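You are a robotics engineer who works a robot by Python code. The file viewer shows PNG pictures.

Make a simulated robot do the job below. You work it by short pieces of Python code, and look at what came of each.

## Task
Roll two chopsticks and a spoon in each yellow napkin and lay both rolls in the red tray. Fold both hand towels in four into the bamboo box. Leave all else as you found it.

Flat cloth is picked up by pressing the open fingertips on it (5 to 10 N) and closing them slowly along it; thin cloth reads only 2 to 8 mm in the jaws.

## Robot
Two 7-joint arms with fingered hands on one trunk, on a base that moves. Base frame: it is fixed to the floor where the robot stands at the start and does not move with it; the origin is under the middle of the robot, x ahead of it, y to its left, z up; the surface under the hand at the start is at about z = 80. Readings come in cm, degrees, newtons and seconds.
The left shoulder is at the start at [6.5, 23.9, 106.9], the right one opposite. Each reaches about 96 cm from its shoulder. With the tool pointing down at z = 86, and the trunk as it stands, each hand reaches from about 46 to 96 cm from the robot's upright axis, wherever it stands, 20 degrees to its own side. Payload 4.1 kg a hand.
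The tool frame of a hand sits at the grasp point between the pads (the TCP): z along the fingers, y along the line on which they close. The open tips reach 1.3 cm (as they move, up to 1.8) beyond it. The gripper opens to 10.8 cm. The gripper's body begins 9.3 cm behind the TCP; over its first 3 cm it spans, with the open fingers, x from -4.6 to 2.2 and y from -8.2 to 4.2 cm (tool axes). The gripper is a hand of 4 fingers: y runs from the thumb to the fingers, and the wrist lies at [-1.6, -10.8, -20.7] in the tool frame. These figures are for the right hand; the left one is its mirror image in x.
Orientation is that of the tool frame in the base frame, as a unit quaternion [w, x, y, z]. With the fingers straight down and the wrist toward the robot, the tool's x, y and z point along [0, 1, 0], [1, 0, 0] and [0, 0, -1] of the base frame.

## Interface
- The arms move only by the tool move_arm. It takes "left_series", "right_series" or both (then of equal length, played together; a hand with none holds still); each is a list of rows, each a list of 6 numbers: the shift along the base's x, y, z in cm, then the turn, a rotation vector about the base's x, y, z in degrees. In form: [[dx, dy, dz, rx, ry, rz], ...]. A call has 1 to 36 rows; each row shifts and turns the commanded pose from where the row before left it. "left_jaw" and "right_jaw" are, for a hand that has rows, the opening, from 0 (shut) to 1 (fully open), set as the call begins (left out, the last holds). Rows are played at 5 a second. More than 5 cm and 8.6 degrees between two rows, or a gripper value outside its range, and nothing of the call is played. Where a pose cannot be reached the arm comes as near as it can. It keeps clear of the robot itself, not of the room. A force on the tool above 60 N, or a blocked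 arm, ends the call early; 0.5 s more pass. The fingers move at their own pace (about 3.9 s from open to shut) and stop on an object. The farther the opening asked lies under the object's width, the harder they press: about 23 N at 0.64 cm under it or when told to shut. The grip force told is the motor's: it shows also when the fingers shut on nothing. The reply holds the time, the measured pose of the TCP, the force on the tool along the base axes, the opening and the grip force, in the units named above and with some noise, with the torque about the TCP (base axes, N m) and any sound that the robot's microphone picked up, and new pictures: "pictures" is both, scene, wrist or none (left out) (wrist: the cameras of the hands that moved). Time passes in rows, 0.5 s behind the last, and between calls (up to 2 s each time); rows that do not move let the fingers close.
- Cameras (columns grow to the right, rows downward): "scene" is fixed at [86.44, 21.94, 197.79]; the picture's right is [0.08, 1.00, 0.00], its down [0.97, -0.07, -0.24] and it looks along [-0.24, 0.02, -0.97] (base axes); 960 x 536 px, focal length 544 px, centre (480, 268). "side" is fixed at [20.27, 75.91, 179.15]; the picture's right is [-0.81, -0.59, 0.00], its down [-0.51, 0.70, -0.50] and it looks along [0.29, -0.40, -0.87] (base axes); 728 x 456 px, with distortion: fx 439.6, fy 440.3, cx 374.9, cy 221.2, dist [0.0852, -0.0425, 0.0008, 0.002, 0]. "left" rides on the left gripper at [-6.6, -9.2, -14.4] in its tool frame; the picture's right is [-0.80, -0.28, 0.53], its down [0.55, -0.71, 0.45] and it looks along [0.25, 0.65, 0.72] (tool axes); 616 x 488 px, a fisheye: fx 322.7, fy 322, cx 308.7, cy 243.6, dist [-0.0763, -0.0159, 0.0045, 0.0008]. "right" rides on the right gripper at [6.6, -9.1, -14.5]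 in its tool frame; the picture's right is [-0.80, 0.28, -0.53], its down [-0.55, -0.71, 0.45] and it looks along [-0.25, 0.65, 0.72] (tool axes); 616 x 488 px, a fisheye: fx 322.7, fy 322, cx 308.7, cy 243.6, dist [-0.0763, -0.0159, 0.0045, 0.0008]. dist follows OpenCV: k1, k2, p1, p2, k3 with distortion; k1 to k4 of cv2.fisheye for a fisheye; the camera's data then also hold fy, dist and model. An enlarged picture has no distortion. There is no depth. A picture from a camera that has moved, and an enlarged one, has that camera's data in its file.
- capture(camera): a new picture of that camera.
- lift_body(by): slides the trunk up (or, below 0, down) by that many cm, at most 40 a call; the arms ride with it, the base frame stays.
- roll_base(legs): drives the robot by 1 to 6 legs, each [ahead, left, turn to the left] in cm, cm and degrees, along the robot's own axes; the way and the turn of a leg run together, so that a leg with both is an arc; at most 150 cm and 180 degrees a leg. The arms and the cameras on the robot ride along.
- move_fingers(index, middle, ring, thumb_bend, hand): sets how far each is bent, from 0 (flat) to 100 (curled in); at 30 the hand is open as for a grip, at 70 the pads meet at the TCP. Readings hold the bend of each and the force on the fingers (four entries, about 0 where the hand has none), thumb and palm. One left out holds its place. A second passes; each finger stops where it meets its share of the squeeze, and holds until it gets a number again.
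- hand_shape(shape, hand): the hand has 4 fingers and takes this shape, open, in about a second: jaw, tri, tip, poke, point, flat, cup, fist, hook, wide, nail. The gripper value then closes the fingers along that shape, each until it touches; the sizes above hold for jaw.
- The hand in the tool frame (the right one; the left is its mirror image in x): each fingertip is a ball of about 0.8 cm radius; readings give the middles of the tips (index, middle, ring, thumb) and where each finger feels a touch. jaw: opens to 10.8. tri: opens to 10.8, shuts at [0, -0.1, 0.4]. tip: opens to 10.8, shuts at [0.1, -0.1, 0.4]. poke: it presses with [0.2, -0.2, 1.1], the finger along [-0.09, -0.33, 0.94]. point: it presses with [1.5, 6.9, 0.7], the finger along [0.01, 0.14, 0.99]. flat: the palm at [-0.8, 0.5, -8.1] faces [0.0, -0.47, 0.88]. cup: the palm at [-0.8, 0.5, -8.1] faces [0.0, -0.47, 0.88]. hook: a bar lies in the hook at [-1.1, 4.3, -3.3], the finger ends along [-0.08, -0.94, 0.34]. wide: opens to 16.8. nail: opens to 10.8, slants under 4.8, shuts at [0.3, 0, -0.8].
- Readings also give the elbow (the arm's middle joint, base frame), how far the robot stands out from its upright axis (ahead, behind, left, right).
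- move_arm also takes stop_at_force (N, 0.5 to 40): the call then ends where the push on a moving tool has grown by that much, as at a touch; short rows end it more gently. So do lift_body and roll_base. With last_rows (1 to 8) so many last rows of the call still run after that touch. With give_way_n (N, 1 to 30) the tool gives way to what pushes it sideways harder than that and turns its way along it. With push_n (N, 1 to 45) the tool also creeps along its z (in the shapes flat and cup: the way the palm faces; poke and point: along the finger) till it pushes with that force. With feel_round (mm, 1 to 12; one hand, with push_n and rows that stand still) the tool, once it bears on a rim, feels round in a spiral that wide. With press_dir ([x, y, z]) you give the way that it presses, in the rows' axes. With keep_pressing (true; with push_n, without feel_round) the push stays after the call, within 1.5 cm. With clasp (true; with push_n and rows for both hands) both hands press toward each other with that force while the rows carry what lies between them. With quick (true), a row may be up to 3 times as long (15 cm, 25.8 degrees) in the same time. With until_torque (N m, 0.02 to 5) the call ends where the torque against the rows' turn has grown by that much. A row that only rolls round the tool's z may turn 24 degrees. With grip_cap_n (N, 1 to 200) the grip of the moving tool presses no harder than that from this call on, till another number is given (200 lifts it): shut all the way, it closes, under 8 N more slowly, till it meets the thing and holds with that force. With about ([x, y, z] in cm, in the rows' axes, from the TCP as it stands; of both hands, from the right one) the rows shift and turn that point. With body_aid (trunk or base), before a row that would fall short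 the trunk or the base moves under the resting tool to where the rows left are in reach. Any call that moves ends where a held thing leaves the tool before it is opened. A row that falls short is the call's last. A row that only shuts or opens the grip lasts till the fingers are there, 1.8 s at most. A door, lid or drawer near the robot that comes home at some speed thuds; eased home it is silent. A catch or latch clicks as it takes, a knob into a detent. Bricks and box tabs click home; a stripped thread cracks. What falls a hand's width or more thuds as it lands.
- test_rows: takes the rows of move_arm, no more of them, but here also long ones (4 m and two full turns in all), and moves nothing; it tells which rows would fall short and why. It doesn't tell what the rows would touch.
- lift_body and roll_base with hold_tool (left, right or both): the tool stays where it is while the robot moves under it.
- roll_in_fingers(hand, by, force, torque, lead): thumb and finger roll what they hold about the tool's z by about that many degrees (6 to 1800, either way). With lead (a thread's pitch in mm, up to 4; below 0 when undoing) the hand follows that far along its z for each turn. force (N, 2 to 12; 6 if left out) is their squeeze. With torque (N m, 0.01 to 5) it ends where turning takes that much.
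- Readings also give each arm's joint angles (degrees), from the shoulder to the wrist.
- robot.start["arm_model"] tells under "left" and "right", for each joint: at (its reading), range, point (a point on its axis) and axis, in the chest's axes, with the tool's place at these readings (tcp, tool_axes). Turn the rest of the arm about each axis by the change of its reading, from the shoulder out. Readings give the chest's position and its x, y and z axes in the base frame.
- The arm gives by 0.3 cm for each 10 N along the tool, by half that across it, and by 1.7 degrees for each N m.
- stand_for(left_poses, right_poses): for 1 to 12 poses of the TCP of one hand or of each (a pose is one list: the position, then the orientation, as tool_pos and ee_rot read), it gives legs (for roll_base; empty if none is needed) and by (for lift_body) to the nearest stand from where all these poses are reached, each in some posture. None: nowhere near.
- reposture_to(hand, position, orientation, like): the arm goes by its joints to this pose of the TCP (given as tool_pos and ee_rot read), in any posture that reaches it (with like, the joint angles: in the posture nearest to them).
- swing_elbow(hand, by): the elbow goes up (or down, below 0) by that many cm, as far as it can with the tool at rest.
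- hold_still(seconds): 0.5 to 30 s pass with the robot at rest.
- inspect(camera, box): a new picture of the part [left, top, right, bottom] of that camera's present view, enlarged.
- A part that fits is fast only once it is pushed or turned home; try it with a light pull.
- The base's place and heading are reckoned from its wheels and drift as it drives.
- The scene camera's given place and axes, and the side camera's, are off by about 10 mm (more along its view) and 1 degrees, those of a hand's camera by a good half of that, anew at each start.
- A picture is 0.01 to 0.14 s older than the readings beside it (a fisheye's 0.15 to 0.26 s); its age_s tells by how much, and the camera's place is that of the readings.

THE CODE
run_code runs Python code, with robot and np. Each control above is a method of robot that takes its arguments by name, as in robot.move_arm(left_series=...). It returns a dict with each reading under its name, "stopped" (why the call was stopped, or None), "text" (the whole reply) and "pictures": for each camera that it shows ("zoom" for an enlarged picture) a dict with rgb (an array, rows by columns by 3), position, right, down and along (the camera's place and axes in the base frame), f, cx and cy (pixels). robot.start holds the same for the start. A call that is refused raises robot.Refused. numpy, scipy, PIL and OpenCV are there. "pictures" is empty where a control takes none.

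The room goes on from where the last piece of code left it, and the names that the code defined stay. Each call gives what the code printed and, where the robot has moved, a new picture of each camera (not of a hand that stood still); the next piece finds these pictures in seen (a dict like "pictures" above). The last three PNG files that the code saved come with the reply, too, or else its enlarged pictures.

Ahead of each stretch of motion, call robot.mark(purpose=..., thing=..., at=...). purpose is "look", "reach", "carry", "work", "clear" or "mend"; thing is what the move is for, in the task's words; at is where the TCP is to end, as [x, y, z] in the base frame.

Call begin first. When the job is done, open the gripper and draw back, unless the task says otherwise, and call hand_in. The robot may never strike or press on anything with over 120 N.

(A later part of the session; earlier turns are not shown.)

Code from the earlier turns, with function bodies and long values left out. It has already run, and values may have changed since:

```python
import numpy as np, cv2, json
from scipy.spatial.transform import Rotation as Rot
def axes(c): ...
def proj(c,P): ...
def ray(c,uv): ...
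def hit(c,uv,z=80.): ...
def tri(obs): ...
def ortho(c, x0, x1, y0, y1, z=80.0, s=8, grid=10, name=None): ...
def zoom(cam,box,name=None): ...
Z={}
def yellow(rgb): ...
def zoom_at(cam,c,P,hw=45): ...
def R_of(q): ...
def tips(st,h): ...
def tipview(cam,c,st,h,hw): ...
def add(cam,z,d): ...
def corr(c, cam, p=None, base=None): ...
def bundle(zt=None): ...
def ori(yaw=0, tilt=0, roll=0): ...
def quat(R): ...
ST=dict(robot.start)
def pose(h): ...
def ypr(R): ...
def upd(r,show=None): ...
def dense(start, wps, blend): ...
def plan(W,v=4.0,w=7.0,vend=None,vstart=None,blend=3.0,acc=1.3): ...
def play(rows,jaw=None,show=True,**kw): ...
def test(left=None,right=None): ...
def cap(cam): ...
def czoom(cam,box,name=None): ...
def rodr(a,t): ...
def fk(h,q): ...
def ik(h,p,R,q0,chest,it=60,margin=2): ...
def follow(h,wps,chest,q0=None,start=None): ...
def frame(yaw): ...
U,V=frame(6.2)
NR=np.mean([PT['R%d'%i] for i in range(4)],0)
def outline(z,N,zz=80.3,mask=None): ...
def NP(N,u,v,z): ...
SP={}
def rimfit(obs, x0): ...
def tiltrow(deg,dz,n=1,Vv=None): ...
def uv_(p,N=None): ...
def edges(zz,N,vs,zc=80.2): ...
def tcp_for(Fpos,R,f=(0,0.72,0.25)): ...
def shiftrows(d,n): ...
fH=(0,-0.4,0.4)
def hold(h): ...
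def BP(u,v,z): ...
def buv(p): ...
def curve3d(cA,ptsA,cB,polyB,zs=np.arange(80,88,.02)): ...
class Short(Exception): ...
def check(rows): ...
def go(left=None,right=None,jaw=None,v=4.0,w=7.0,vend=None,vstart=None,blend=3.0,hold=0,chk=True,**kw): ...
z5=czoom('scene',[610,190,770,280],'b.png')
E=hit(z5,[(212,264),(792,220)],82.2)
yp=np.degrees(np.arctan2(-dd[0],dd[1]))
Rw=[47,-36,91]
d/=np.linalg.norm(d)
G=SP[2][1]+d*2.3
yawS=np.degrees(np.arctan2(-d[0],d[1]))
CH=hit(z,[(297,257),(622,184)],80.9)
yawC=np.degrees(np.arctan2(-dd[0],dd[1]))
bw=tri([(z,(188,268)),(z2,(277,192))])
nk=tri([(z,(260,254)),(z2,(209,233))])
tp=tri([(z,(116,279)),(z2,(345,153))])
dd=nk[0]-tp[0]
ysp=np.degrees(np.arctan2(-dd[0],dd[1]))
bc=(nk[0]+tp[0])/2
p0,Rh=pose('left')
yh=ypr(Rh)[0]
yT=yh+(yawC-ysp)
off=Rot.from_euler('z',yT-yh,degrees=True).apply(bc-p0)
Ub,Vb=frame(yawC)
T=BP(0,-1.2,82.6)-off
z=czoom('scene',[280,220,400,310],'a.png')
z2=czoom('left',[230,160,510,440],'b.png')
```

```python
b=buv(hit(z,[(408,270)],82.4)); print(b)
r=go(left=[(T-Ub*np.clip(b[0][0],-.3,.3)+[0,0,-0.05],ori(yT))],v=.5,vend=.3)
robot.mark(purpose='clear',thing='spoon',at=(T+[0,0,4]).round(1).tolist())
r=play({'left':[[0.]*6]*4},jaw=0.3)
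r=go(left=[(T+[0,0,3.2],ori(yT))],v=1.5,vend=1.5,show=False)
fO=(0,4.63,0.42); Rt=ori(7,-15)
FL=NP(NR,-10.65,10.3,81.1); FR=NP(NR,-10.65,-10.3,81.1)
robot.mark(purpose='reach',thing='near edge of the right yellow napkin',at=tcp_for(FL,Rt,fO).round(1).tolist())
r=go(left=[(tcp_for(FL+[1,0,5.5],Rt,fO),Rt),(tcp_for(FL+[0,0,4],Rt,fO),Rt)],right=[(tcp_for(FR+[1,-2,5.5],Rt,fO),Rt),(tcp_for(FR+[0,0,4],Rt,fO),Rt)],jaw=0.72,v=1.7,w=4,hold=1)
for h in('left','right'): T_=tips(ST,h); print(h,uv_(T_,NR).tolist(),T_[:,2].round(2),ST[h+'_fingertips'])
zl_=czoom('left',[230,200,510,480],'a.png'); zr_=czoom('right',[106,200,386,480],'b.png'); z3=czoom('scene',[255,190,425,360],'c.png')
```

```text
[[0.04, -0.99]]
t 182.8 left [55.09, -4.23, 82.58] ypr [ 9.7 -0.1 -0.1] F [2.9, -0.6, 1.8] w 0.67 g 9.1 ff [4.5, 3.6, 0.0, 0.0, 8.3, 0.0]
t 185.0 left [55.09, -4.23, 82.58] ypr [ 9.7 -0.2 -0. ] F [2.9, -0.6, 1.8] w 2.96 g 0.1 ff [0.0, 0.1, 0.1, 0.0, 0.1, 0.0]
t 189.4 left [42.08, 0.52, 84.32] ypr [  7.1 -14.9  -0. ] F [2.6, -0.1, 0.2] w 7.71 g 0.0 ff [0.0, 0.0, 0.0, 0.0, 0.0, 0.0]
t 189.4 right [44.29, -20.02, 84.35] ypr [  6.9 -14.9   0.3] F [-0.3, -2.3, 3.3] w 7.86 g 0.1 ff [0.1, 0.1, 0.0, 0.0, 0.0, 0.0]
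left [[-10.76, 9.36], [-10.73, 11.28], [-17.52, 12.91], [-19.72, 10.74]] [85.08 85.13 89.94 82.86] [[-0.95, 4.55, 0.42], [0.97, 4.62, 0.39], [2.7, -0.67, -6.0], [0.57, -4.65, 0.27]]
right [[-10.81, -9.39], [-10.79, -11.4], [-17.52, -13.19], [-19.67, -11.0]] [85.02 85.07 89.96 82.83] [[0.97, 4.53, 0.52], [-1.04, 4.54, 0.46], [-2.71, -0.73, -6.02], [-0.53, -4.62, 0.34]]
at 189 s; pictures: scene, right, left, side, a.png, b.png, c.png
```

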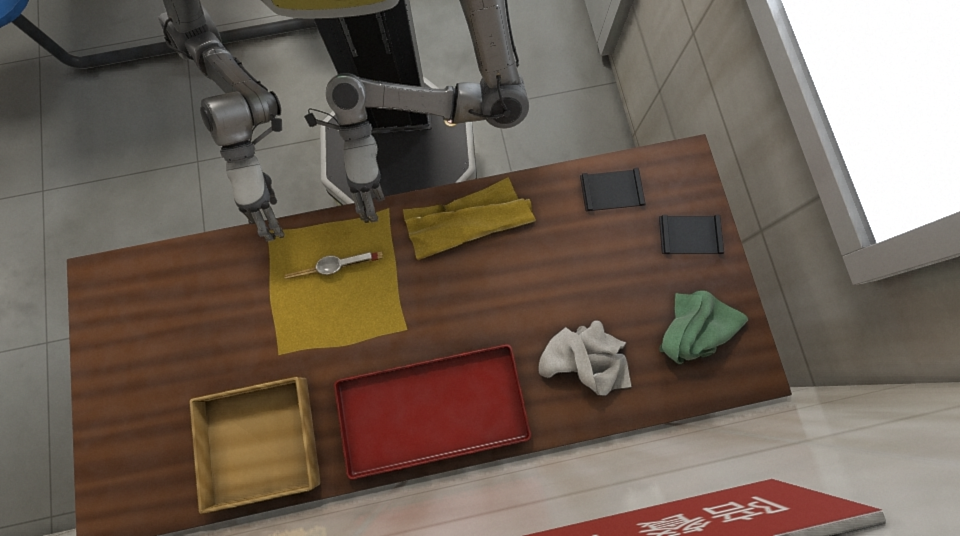

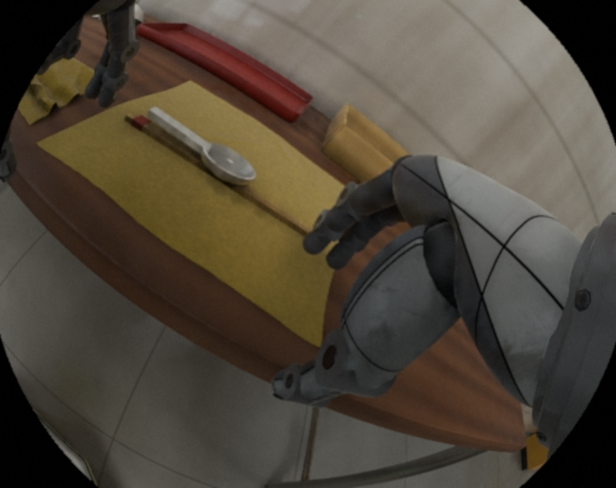

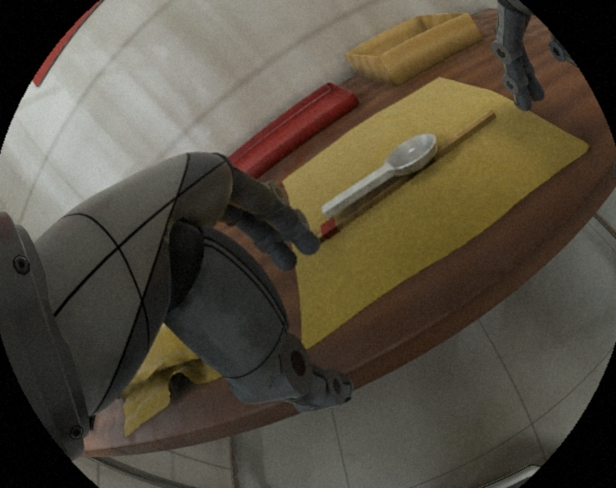

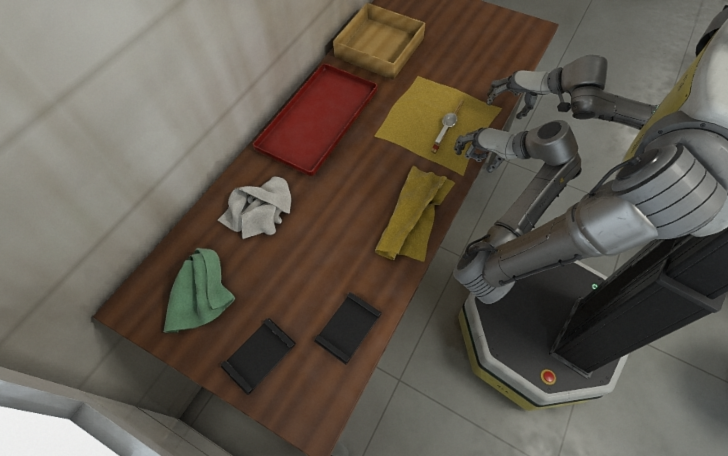

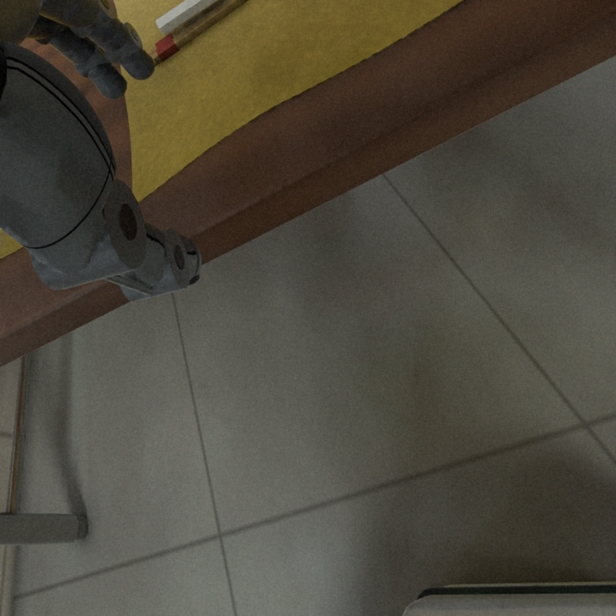

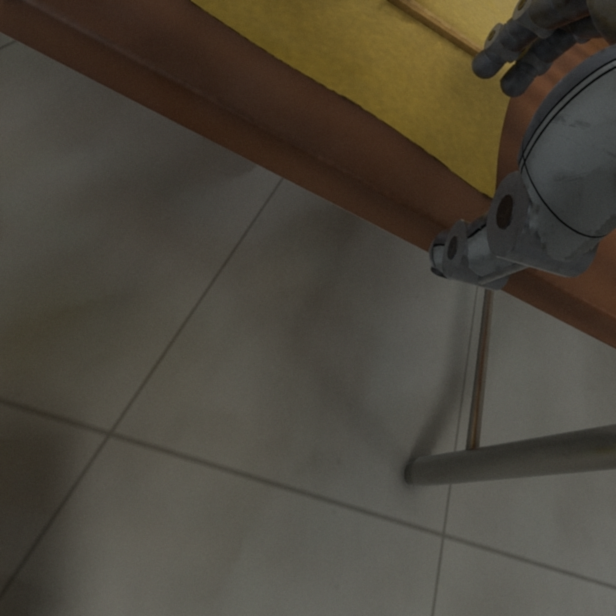

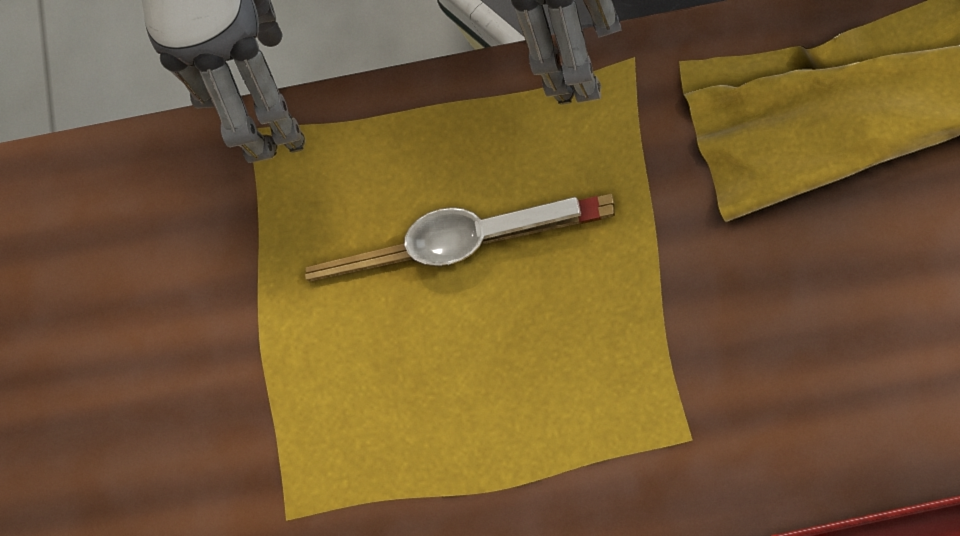

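```python
TE=uv_(hit(z3,[(0,143),(715,2)],80),NR); Eu=lambda v: TE[0,0]+(TE[1,0]-TE[0,0])*(v-TE[0,1])/(TE[1,1]-TE[0,1]); print(TE.tolist(),Eu(10.3),Eu(-10.3))
print('hand cams',uv_(hit(zl_,[(0,335),(616,3)],80),NR).tolist(),uv_(hit(zr_,[(130,68),(616,318)],80),NR).tolist())
def seqrows(h,poses):
    cur=pose(h); out=[]
    for p,R in poses:
        out.append([float(x) for x in np.r_[p-cur[0],(R*cur[1].inv()).as_rotvec(degrees=True)].round(4)]); cur=(p,R)
    return out
def dragposes(N,v0,u0,u1,zf,y0=4.57,y1=1.5,t0=-15,t1=-44,n=11,yaw=7):
    out=[]
    for a in np.arange(1,n+1)/n:
        R=ori(yaw,t0+a*(t1-t0)); out.append((tcp_for(NP(N,u0+a*(u1-u0),v0,zf),R,(0,y0+a*(y1-y0),0.42)),R))
    return out
fO=(0,4.57,0.44)
DL=dragposes(NR,10.3,-10.65,Eu(10.3)+.2,80.86); DR=dragposes(NR,-10.3,-10.65,Eu(-10.3)+.2,80.86)
print(test(left=[(tcp_for(FL,Rt,fO),Rt)]+DL[2::4],right=[(tcp_for(FR,Rt,fO),Rt)]+DR[2::4]))
r=go(left=[(tcp_for(FL,Rt,fO),Rt)],right=[(tcp_for(FR,Rt,fO),Rt)],v=1.5,vend=.4)
r=play({'left':[[0.]*6]*4,'right':[[0.]*6]*4},push_n=6,press_dir=[0,0,-1])
for h in('left','right'): T_=tips(ST,h); print(h,uv_(T_,NR).tolist(),T_[:,2].round(2))
```

```text
[[-16.4, -31.68], [-17.44, 20.53]] -17.236222945795824 -16.82588009959778
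hand cams [[-17.43, 23.61], [-16.73, -7.37]] [[-17.7, 3.02], [-16.65, -23.57]]
every row is in reach
left fingertips at the last pose, as now bent (base frame): [[42.7, -0.3, 82.9], [42.4, 1.6, 83.0], [34.0, 2.3, 83.9], [35.9, 0.3, 76.6]]
right fingertips at the last pose, as now bent (base frame): [[45.1, -18.7, 82.9], [45.3, -20.7, 83.0], [37.3, -23.4, 83.9], [38.6, -21.0, 76.7]]
t 190.8 left [42.22, 0.54, 80.3] ypr [  7.1 -14.9  -0. ] F [2.2, -0.9, 2.5] w 7.71 g 0.0 ff [0.0, 0.0, 0.0, 0.0, 0.0, 0.0]
t 190.8 right [44.43, -19.9, 80.35] ypr [  7.1 -15.1  -0.2] F [-2.2, -0.1, 2.5] w 7.86 g 0.1 ff [0.0, 0.1, 0.1, 0.1, 0.1, 0.0]
t 191.9 left [42.16, 0.54, 80.07] ypr [  7.1 -15.    0. ] F [1.9, -1.2, 3.9] w 7.71 g 0.1 ff [0.1, 0.0, 0.1, 0.0, 0.0, 0.1]
t 191.9 right [44.43, -19.87, 80.08] ypr [  7.  -15.1  -0.2] F [-2.9, -0.9, 3.0] w 7.86 g 0.2 ff [0.0, 0.0, 0.0, 0.0, 0.0, 0.0]
left [[-10.68, 9.37], [-10.6, 11.3], [-17.44, 12.91], [-19.63, 10.75]] [80.84 80.96 85.69 78.61]
right [[-10.65, -9.25], [-10.52, -11.25], [-17.38, -13.01], [-19.52, -10.87]] [80.75 80.9  85.71 78.55]
at 192 s; pictures: scene, right, left, side
```

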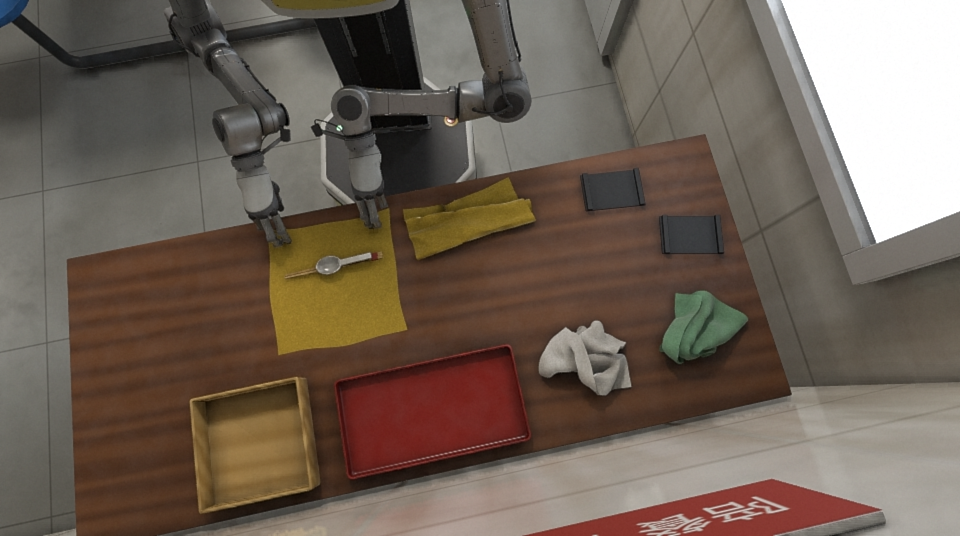

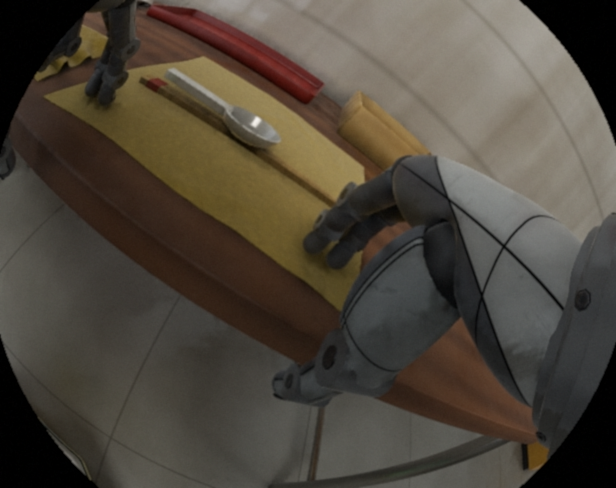

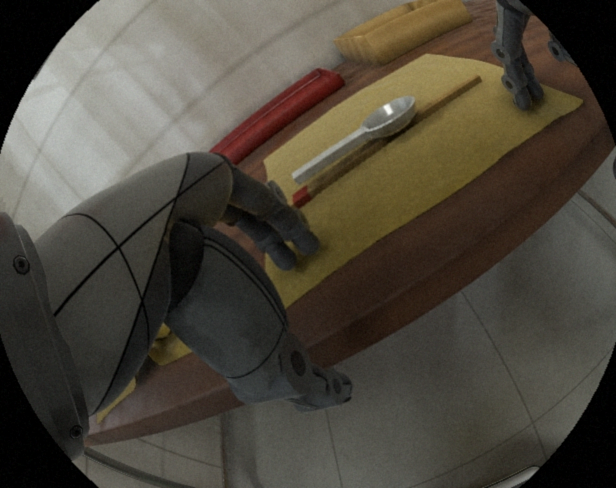

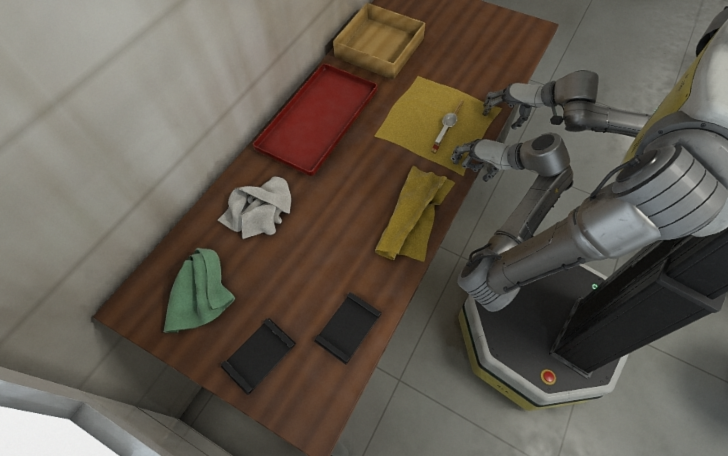

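```python
print(ST['left_elbow'],ST['right_elbow'])
rows={'left':seqrows('left',DL),'right':seqrows('right',DR)}
for h in rows: rows[h][0][2]-=.05; rows[h]+=[[0.]*6]
robot.mark(purpose='work',thing='draw the near edge of the right yellow napkin over the table edge',at=DL[-1][0].round(1).tolist())
r=play(rows,jaw=0.145,push_n=6,press_dir=[0,0,-1],grip_cap_n=12)
for h in('left','right'): T_=tips(ST,h); print(h,uv_(T_,NR).tolist(),T_[:,2].round(2),ST[h+'_elbow'])
z=czoom('right',[10,70,140,200],'a.png'); z2=czoom('left',[490,60,615,185],'b.png'); z3=czoom('scene',[255,190,425,360],'c.png')
```

```text
[21.9, 32.9, 91.4] [-1.5, -36.2, 90.3]
t 194.8 left [39.02, 0.23, 80.12] ypr [  6.5 -43.8   0.5] F [0.8, -0.6, 3.6] w 1.57 g 0.1 ff [0.0, 0.1, 0.0, 0.0, 0.0, 0.0]
t 194.8 right [41.61, -20.2, 80.33] ypr [  7.2 -44.   -0.2] F [-1.2, -2.4, 6.6] w 1.45 g 5.0 ff [0.5, 0.0, 0.1, 0.1, 0.0, 0.0]
left [[-16.89, 9.46], [-16.9, 11.21], [-23.17, 12.92], [-19.33, 10.25]] [80.96 80.88 83.89 78.72] [19.3, 32.3, 90.3]
right [[-17.13, -9.43], [-16.79, -11.19], [-23.09, -13.02], [-18.49, -10.12]] [80.63 81.19 84.94 79.81] [-13.3, -23.1, 92.8]
at 195 s; pictures: scene, right, left, side, a.png, b.png, c.png
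```

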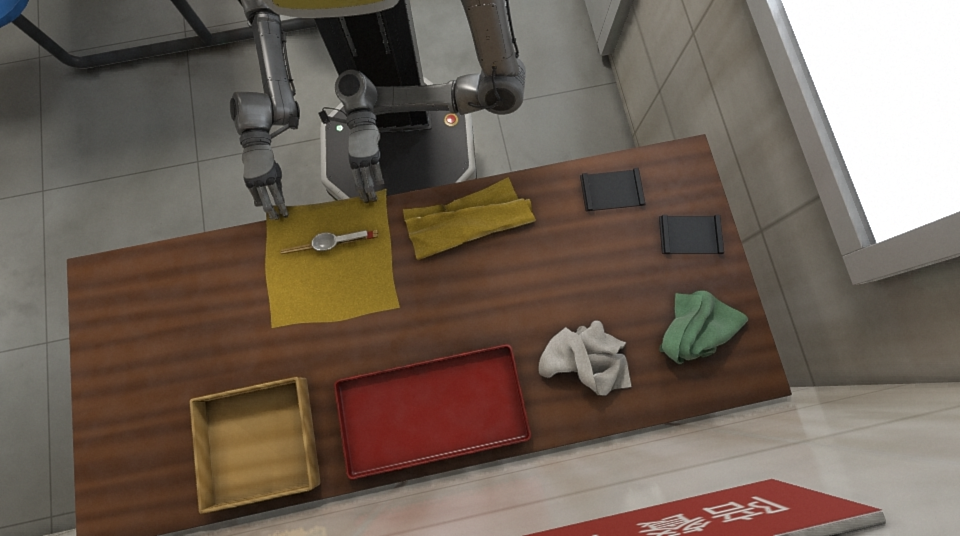

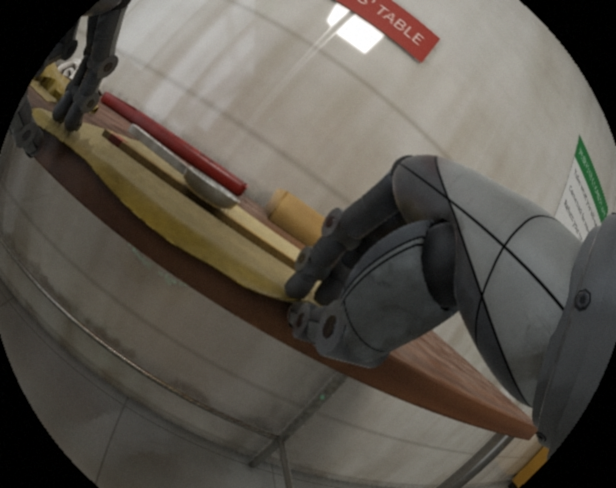

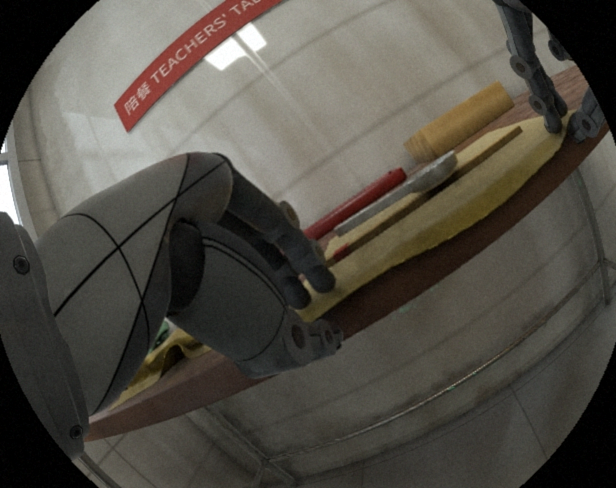

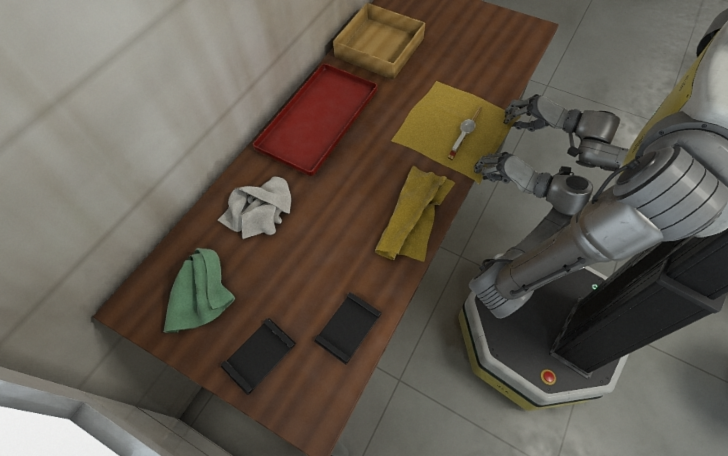

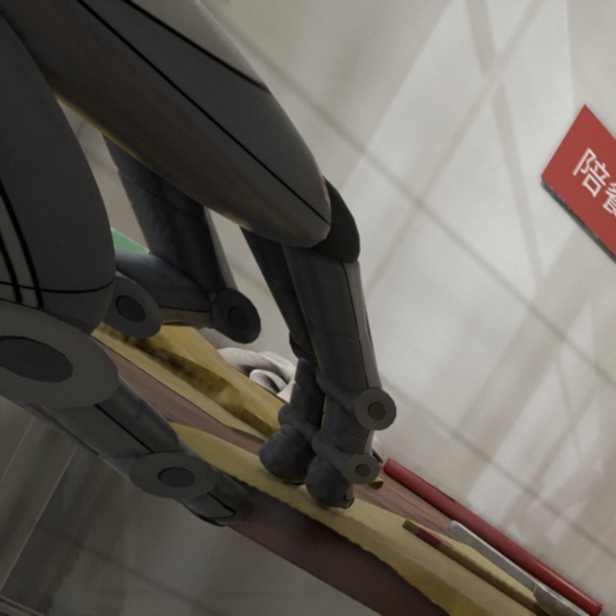

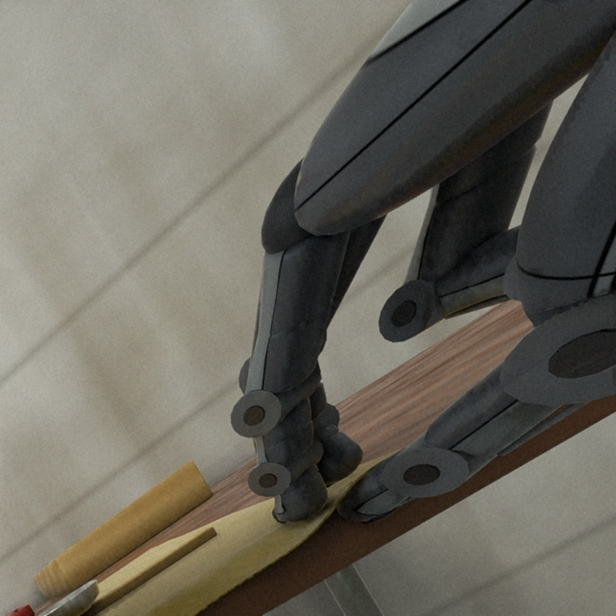

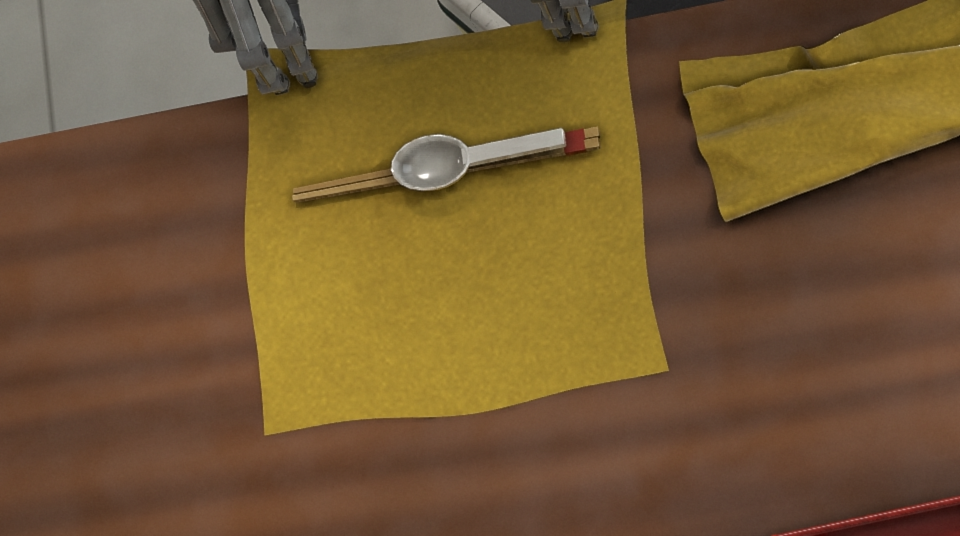

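```python
rl=shiftrows(U*0.05+np.array([0,0,1.05]),3)+[[0.]*6]*4; rr=shiftrows(-U*0.1+np.array([0,0,.7]),3)+[[0.]*6]*4
r=play({'left':rl,'right':rr},jaw=0,grip_cap_n=12)
for h in('left','right'): T_=tips(ST,h); print(h,uv_(T_,NR).tolist(),T_[:,2].round(2),ST[h+'_fingertips'])
z=czoom('right',[10,70,140,200],'a.png'); z2=czoom('left',[490,60,615,185],'b.png'); z3=czoom('scene',[255,190,425,360],'c.png')
```

```text
t 197.7 left [39.06, 0.17, 81.08] ypr [  6.5 -43.8   0.5] F [1.5, -1.5, 3.7] w 0.0 g 11.8 ff [0.0, 0.0, 0.1, 0.1, 0.0, 0.0]
t 197.7 right [41.5, -20.18, 80.82] ypr [  7.2 -43.7  -0.1] F [-2.3, 0.2, 1.1] w 0.29 g 12.7 ff [0.1, 0.1, 0.0, 0.1, 0.1, 0.0]
left [[-17.74, 9.1], [-18.07, 11.3], [-23.61, 12.84], [-18.52, 10.12]] [80.86 80.71 85.78 80.39] [[-1.13, 0.27, 0.55], [1.08, -0.07, 0.45], [2.7, -0.55, -7.02], [-0.1, -0.62, 0.36]]
right [[-17.37, -9.31], [-17.46, -11.21], [-23.22, -13.04], [-18.36, -10.15]] [80.86 81.18 85.69 80.37] [[0.95, 0.56, 0.48], [-0.94, 0.69, 0.17], [-2.69, -0.37, -7.09], [0.13, -0.5, 0.15]]
at 198 s; pictures: scene, right, left, side, a.png, b.png, c.png
```

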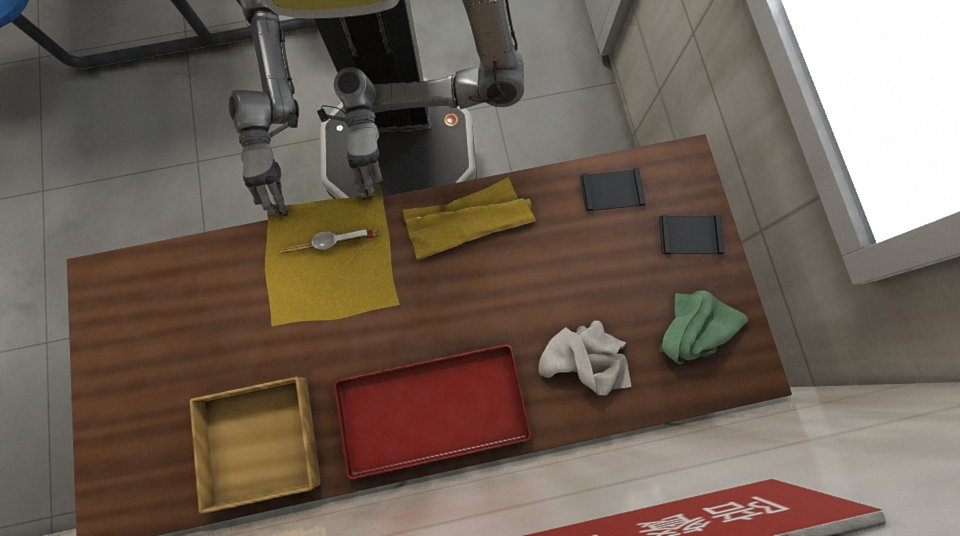

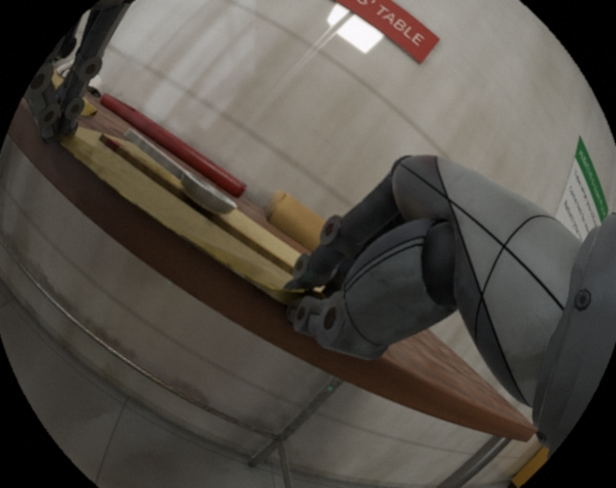

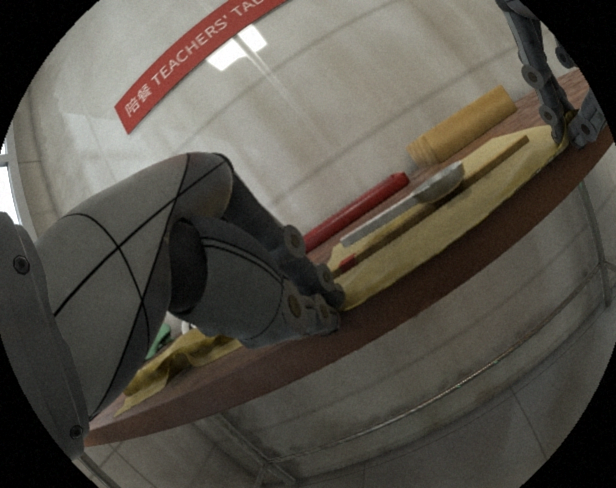

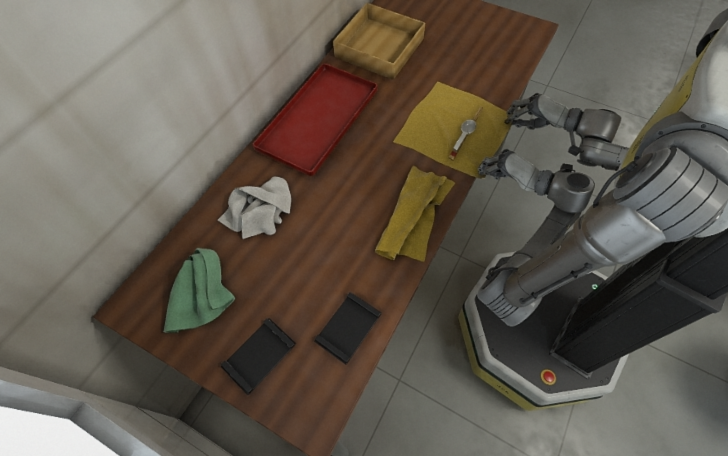

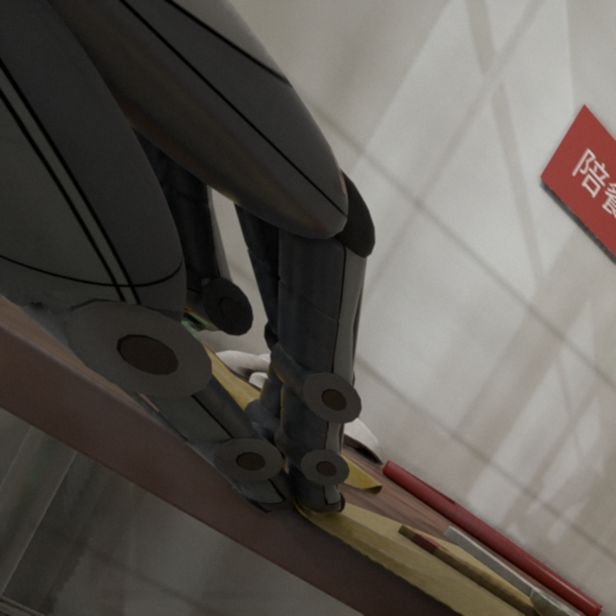

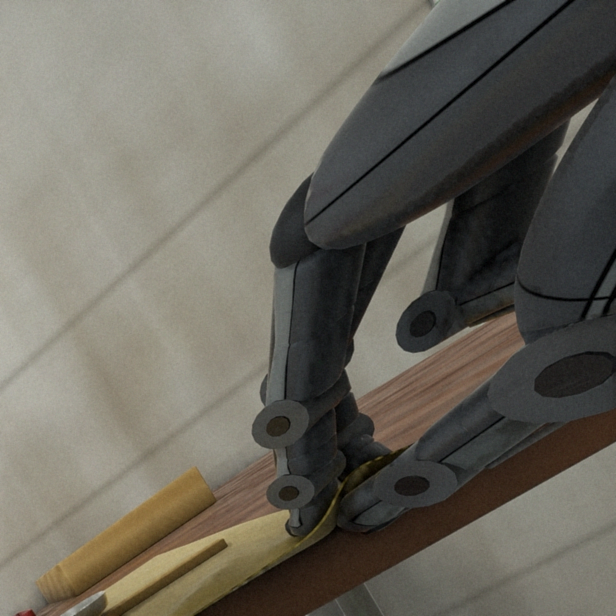

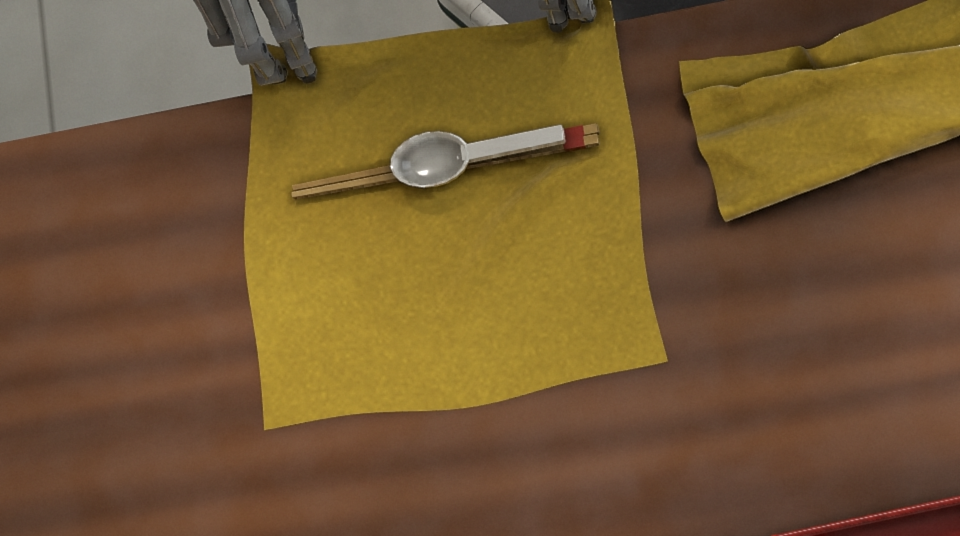

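```python
CH=hit(z3,[(293,190),(598,134)],80.9); dd=CH[1]-CH[0]; yawC=np.degrees(np.arctan2(-dd[0],dd[1])); Ub,Vb=frame(yawC); C0=CH.mean(0); print(yawC,'bowl',buv(hit(z3,[(429,159)],82.3)))
W={};vv={}
for h in('left','right'):
    u0,v0=buv(hold(h))[0]; print(h,u0,v0); vv[h]=v0*.99; ex=-u0-8.35
    W[h]=[(tcp_for(BP(u,v0*0.99,zz),ori(yawC,t),fH),ori(yawC,t)) for u,zz,t in[(-6.9-.8*ex,83.0+.3*ex,-30),(-4.3-.3*ex,85.4+.8*ex,-5),(-1.5,85.9+ex,20),(1.0+.6*ex,84.8+.6*ex,38),(2.2+ex,83.4,46)]]
robot.mark(purpose='work',thing='fold the right yellow napkin over chopsticks and spoon',at=W['left'][-1][0].round(1).tolist())
r=go(**W,v=1.6,w=6,vend=.5,vstart=.6,blend=1.5)
z=czoom('right',[10,70,370,430],'a.png'); z2=czoom('left',[246,70,606,430],'b.png'); z3=czoom('scene',[255,190,425,360],'c.png')
```

```text
6.392373680037027 bowl [[0.04, -0.83]]
left -9.6 10.38
right -9.44 -10.12
t 201.6 left [52.62, 1.54, 83.43] ypr [ 6.2 46.  -0.1] F [2.0, 0.6, 0.4] w 0.0 g 11.9 ff [0.1, 0.0, 0.0, 0.1, 0.0, 0.0]
t 201.6 right [54.75, -18.62, 83.44] ypr [ 6.6 45.7 -0. ] F [-0.3, -1.4, 1.0] w 0.06 g 12.2 ff [0.1, 0.0, 0.0, 0.0, 0.0, 0.1]
at 202 s; pictures: scene, right, left, side, a.png, b.png, c.png
```

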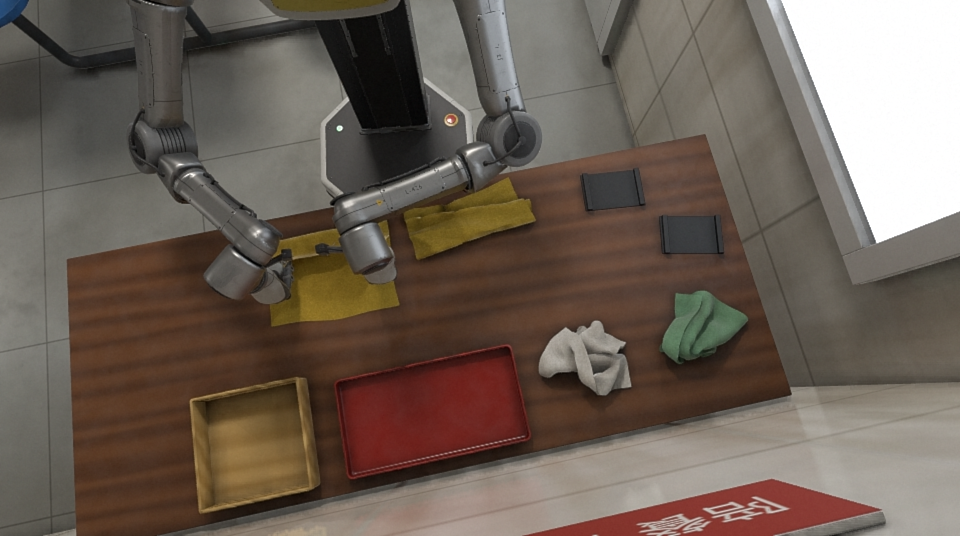

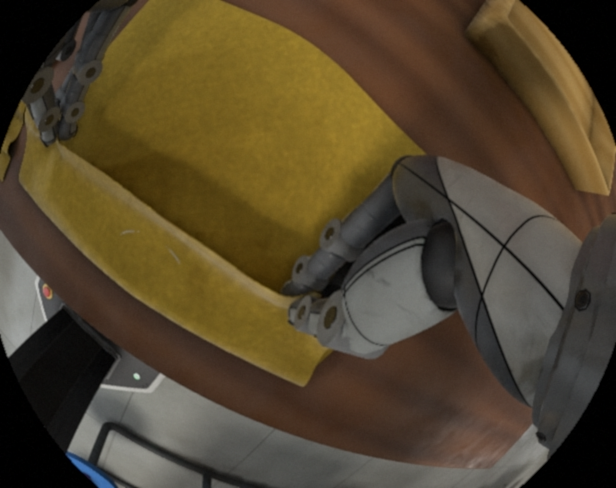

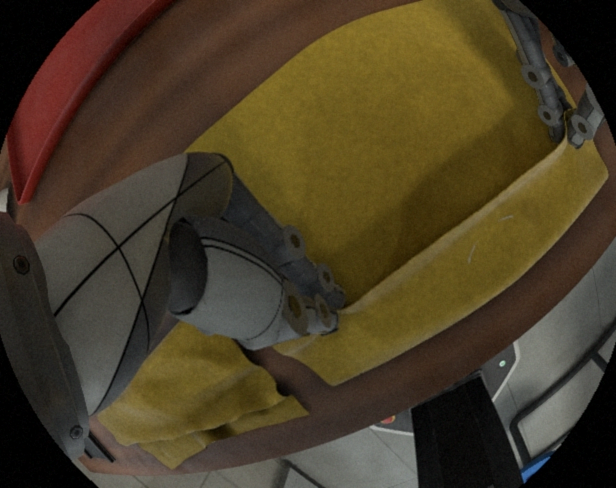

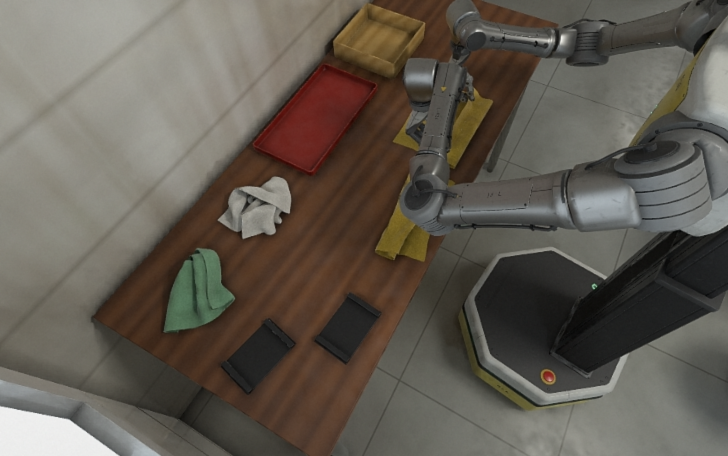

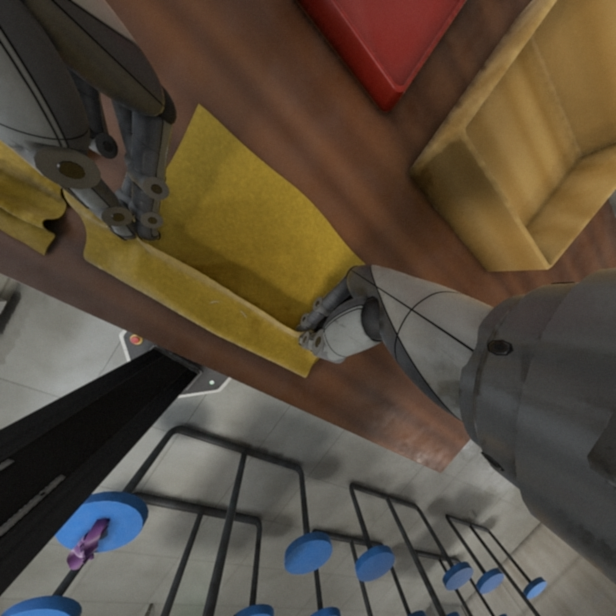

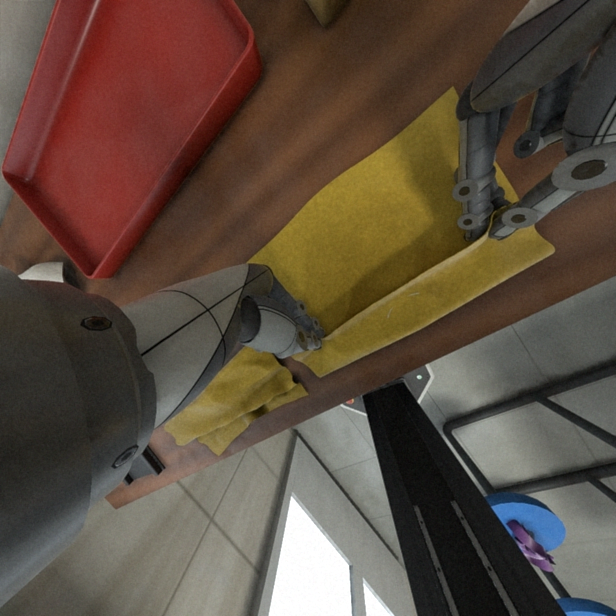

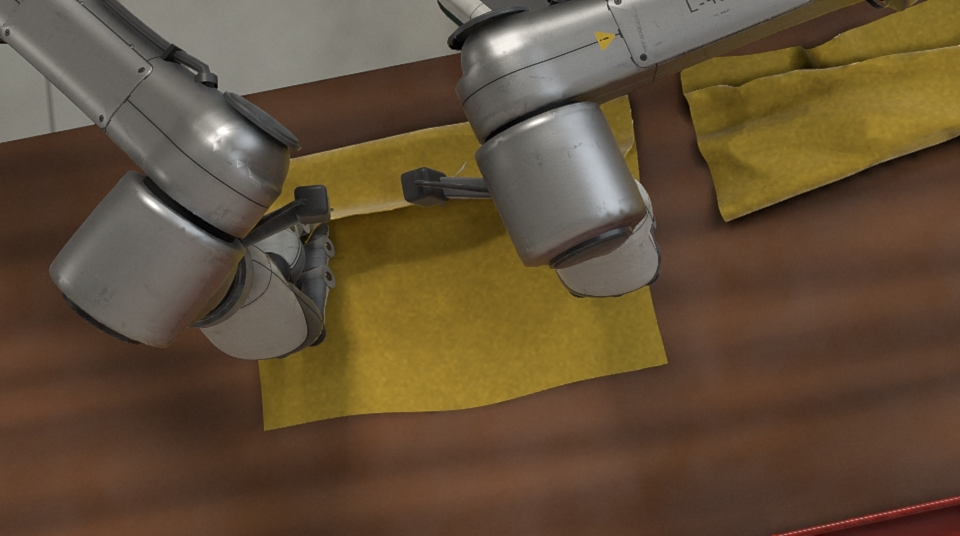

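```python
fe=buv(hit(z3,[(264,430),(315,421),(460,409),(610,371),(667,362)],80.2)); print(fe)
robot.mark(purpose='clear',thing='near edge of the right yellow napkin',at=BP(8,vv['left'],86).round(1).tolist())
r=play({'left':[[0.]*6]*2,'right':[[0.]*6]*2},jaw=0.13)
r=go(left=[(BP(6.0,vv['left'],84.0),ori(yawC,42)),(BP(8.5,vv['left'],85.8),ori(yawC,25))],right=[(BP(6.0,vv['right'],84.0),ori(yawC,42)),(BP(8.5,vv['right'],85.8),ori(yawC,25))],v=1.8,w=6,vend=1.6,show=False)
QL=BP(fe[3][0]-0.7-3.9,9.9,81.7); QR=BP(fe[1][0]-0.7-3.9,-10.5,81.7); Rp=ori(yawC,0)
robot.mark(purpose='reach',thing='far edge of the right yellow napkin',at=QL.round(1).tolist())
r=go(left=[(QL+[0,0,3.2],Rp)],right=[(QR+[0,0,3.2],Rp)],v=1.6,w=4,jaw=0.585,hold=1,vstart=1.6)
z=czoom('right',[40,150,370,480],'a.png'); z2=czoom('left',[246,150,576,480],'b.png'); z3=czoom('scene',[255,190,425,360],'c.png')
```

```text
[[16.49, -14.91], [16.54, -11.4], [17.61, -1.45], [16.95, 9.12], [17.07, 13.11]]
t 202.9 left [52.61, 1.53, 83.41] ypr [ 6.2 45.9 -0.1] F [2.0, 0.9, 0.7] w 1.57 g 0.1 ff [0.1, 0.0, 0.0, 0.0, 0.0, 0.0]
t 202.9 right [54.75, -18.63, 83.42] ypr [ 6.4 45.6 -0.2] F [-0.8, -0.6, 0.5] w 1.42 g 0.0 ff [0.0, 0.0, 0.0, 0.0, 0.0, 0.0]
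t 206.2 left [60.93, 2.13, 84.91] ypr [ 6.6 -0.   0.2] F [1.7, 0.1, 1.6] w 6.18 g 0.1 ff [0.0, 0.0, 0.0, 0.0, 0.0, 0.1]
t 206.2 right [62.8, -18.17, 84.85] ypr [ 6.3  0.4 -0.1] F [-2.0, -2.7, 1.7] w 6.09 g 0.1 ff [0.0, 0.0, 0.1, 0.0, 0.0, 0.1]
at 206 s; pictures: scene, right, left, side, a.png, b.png, c.png
```

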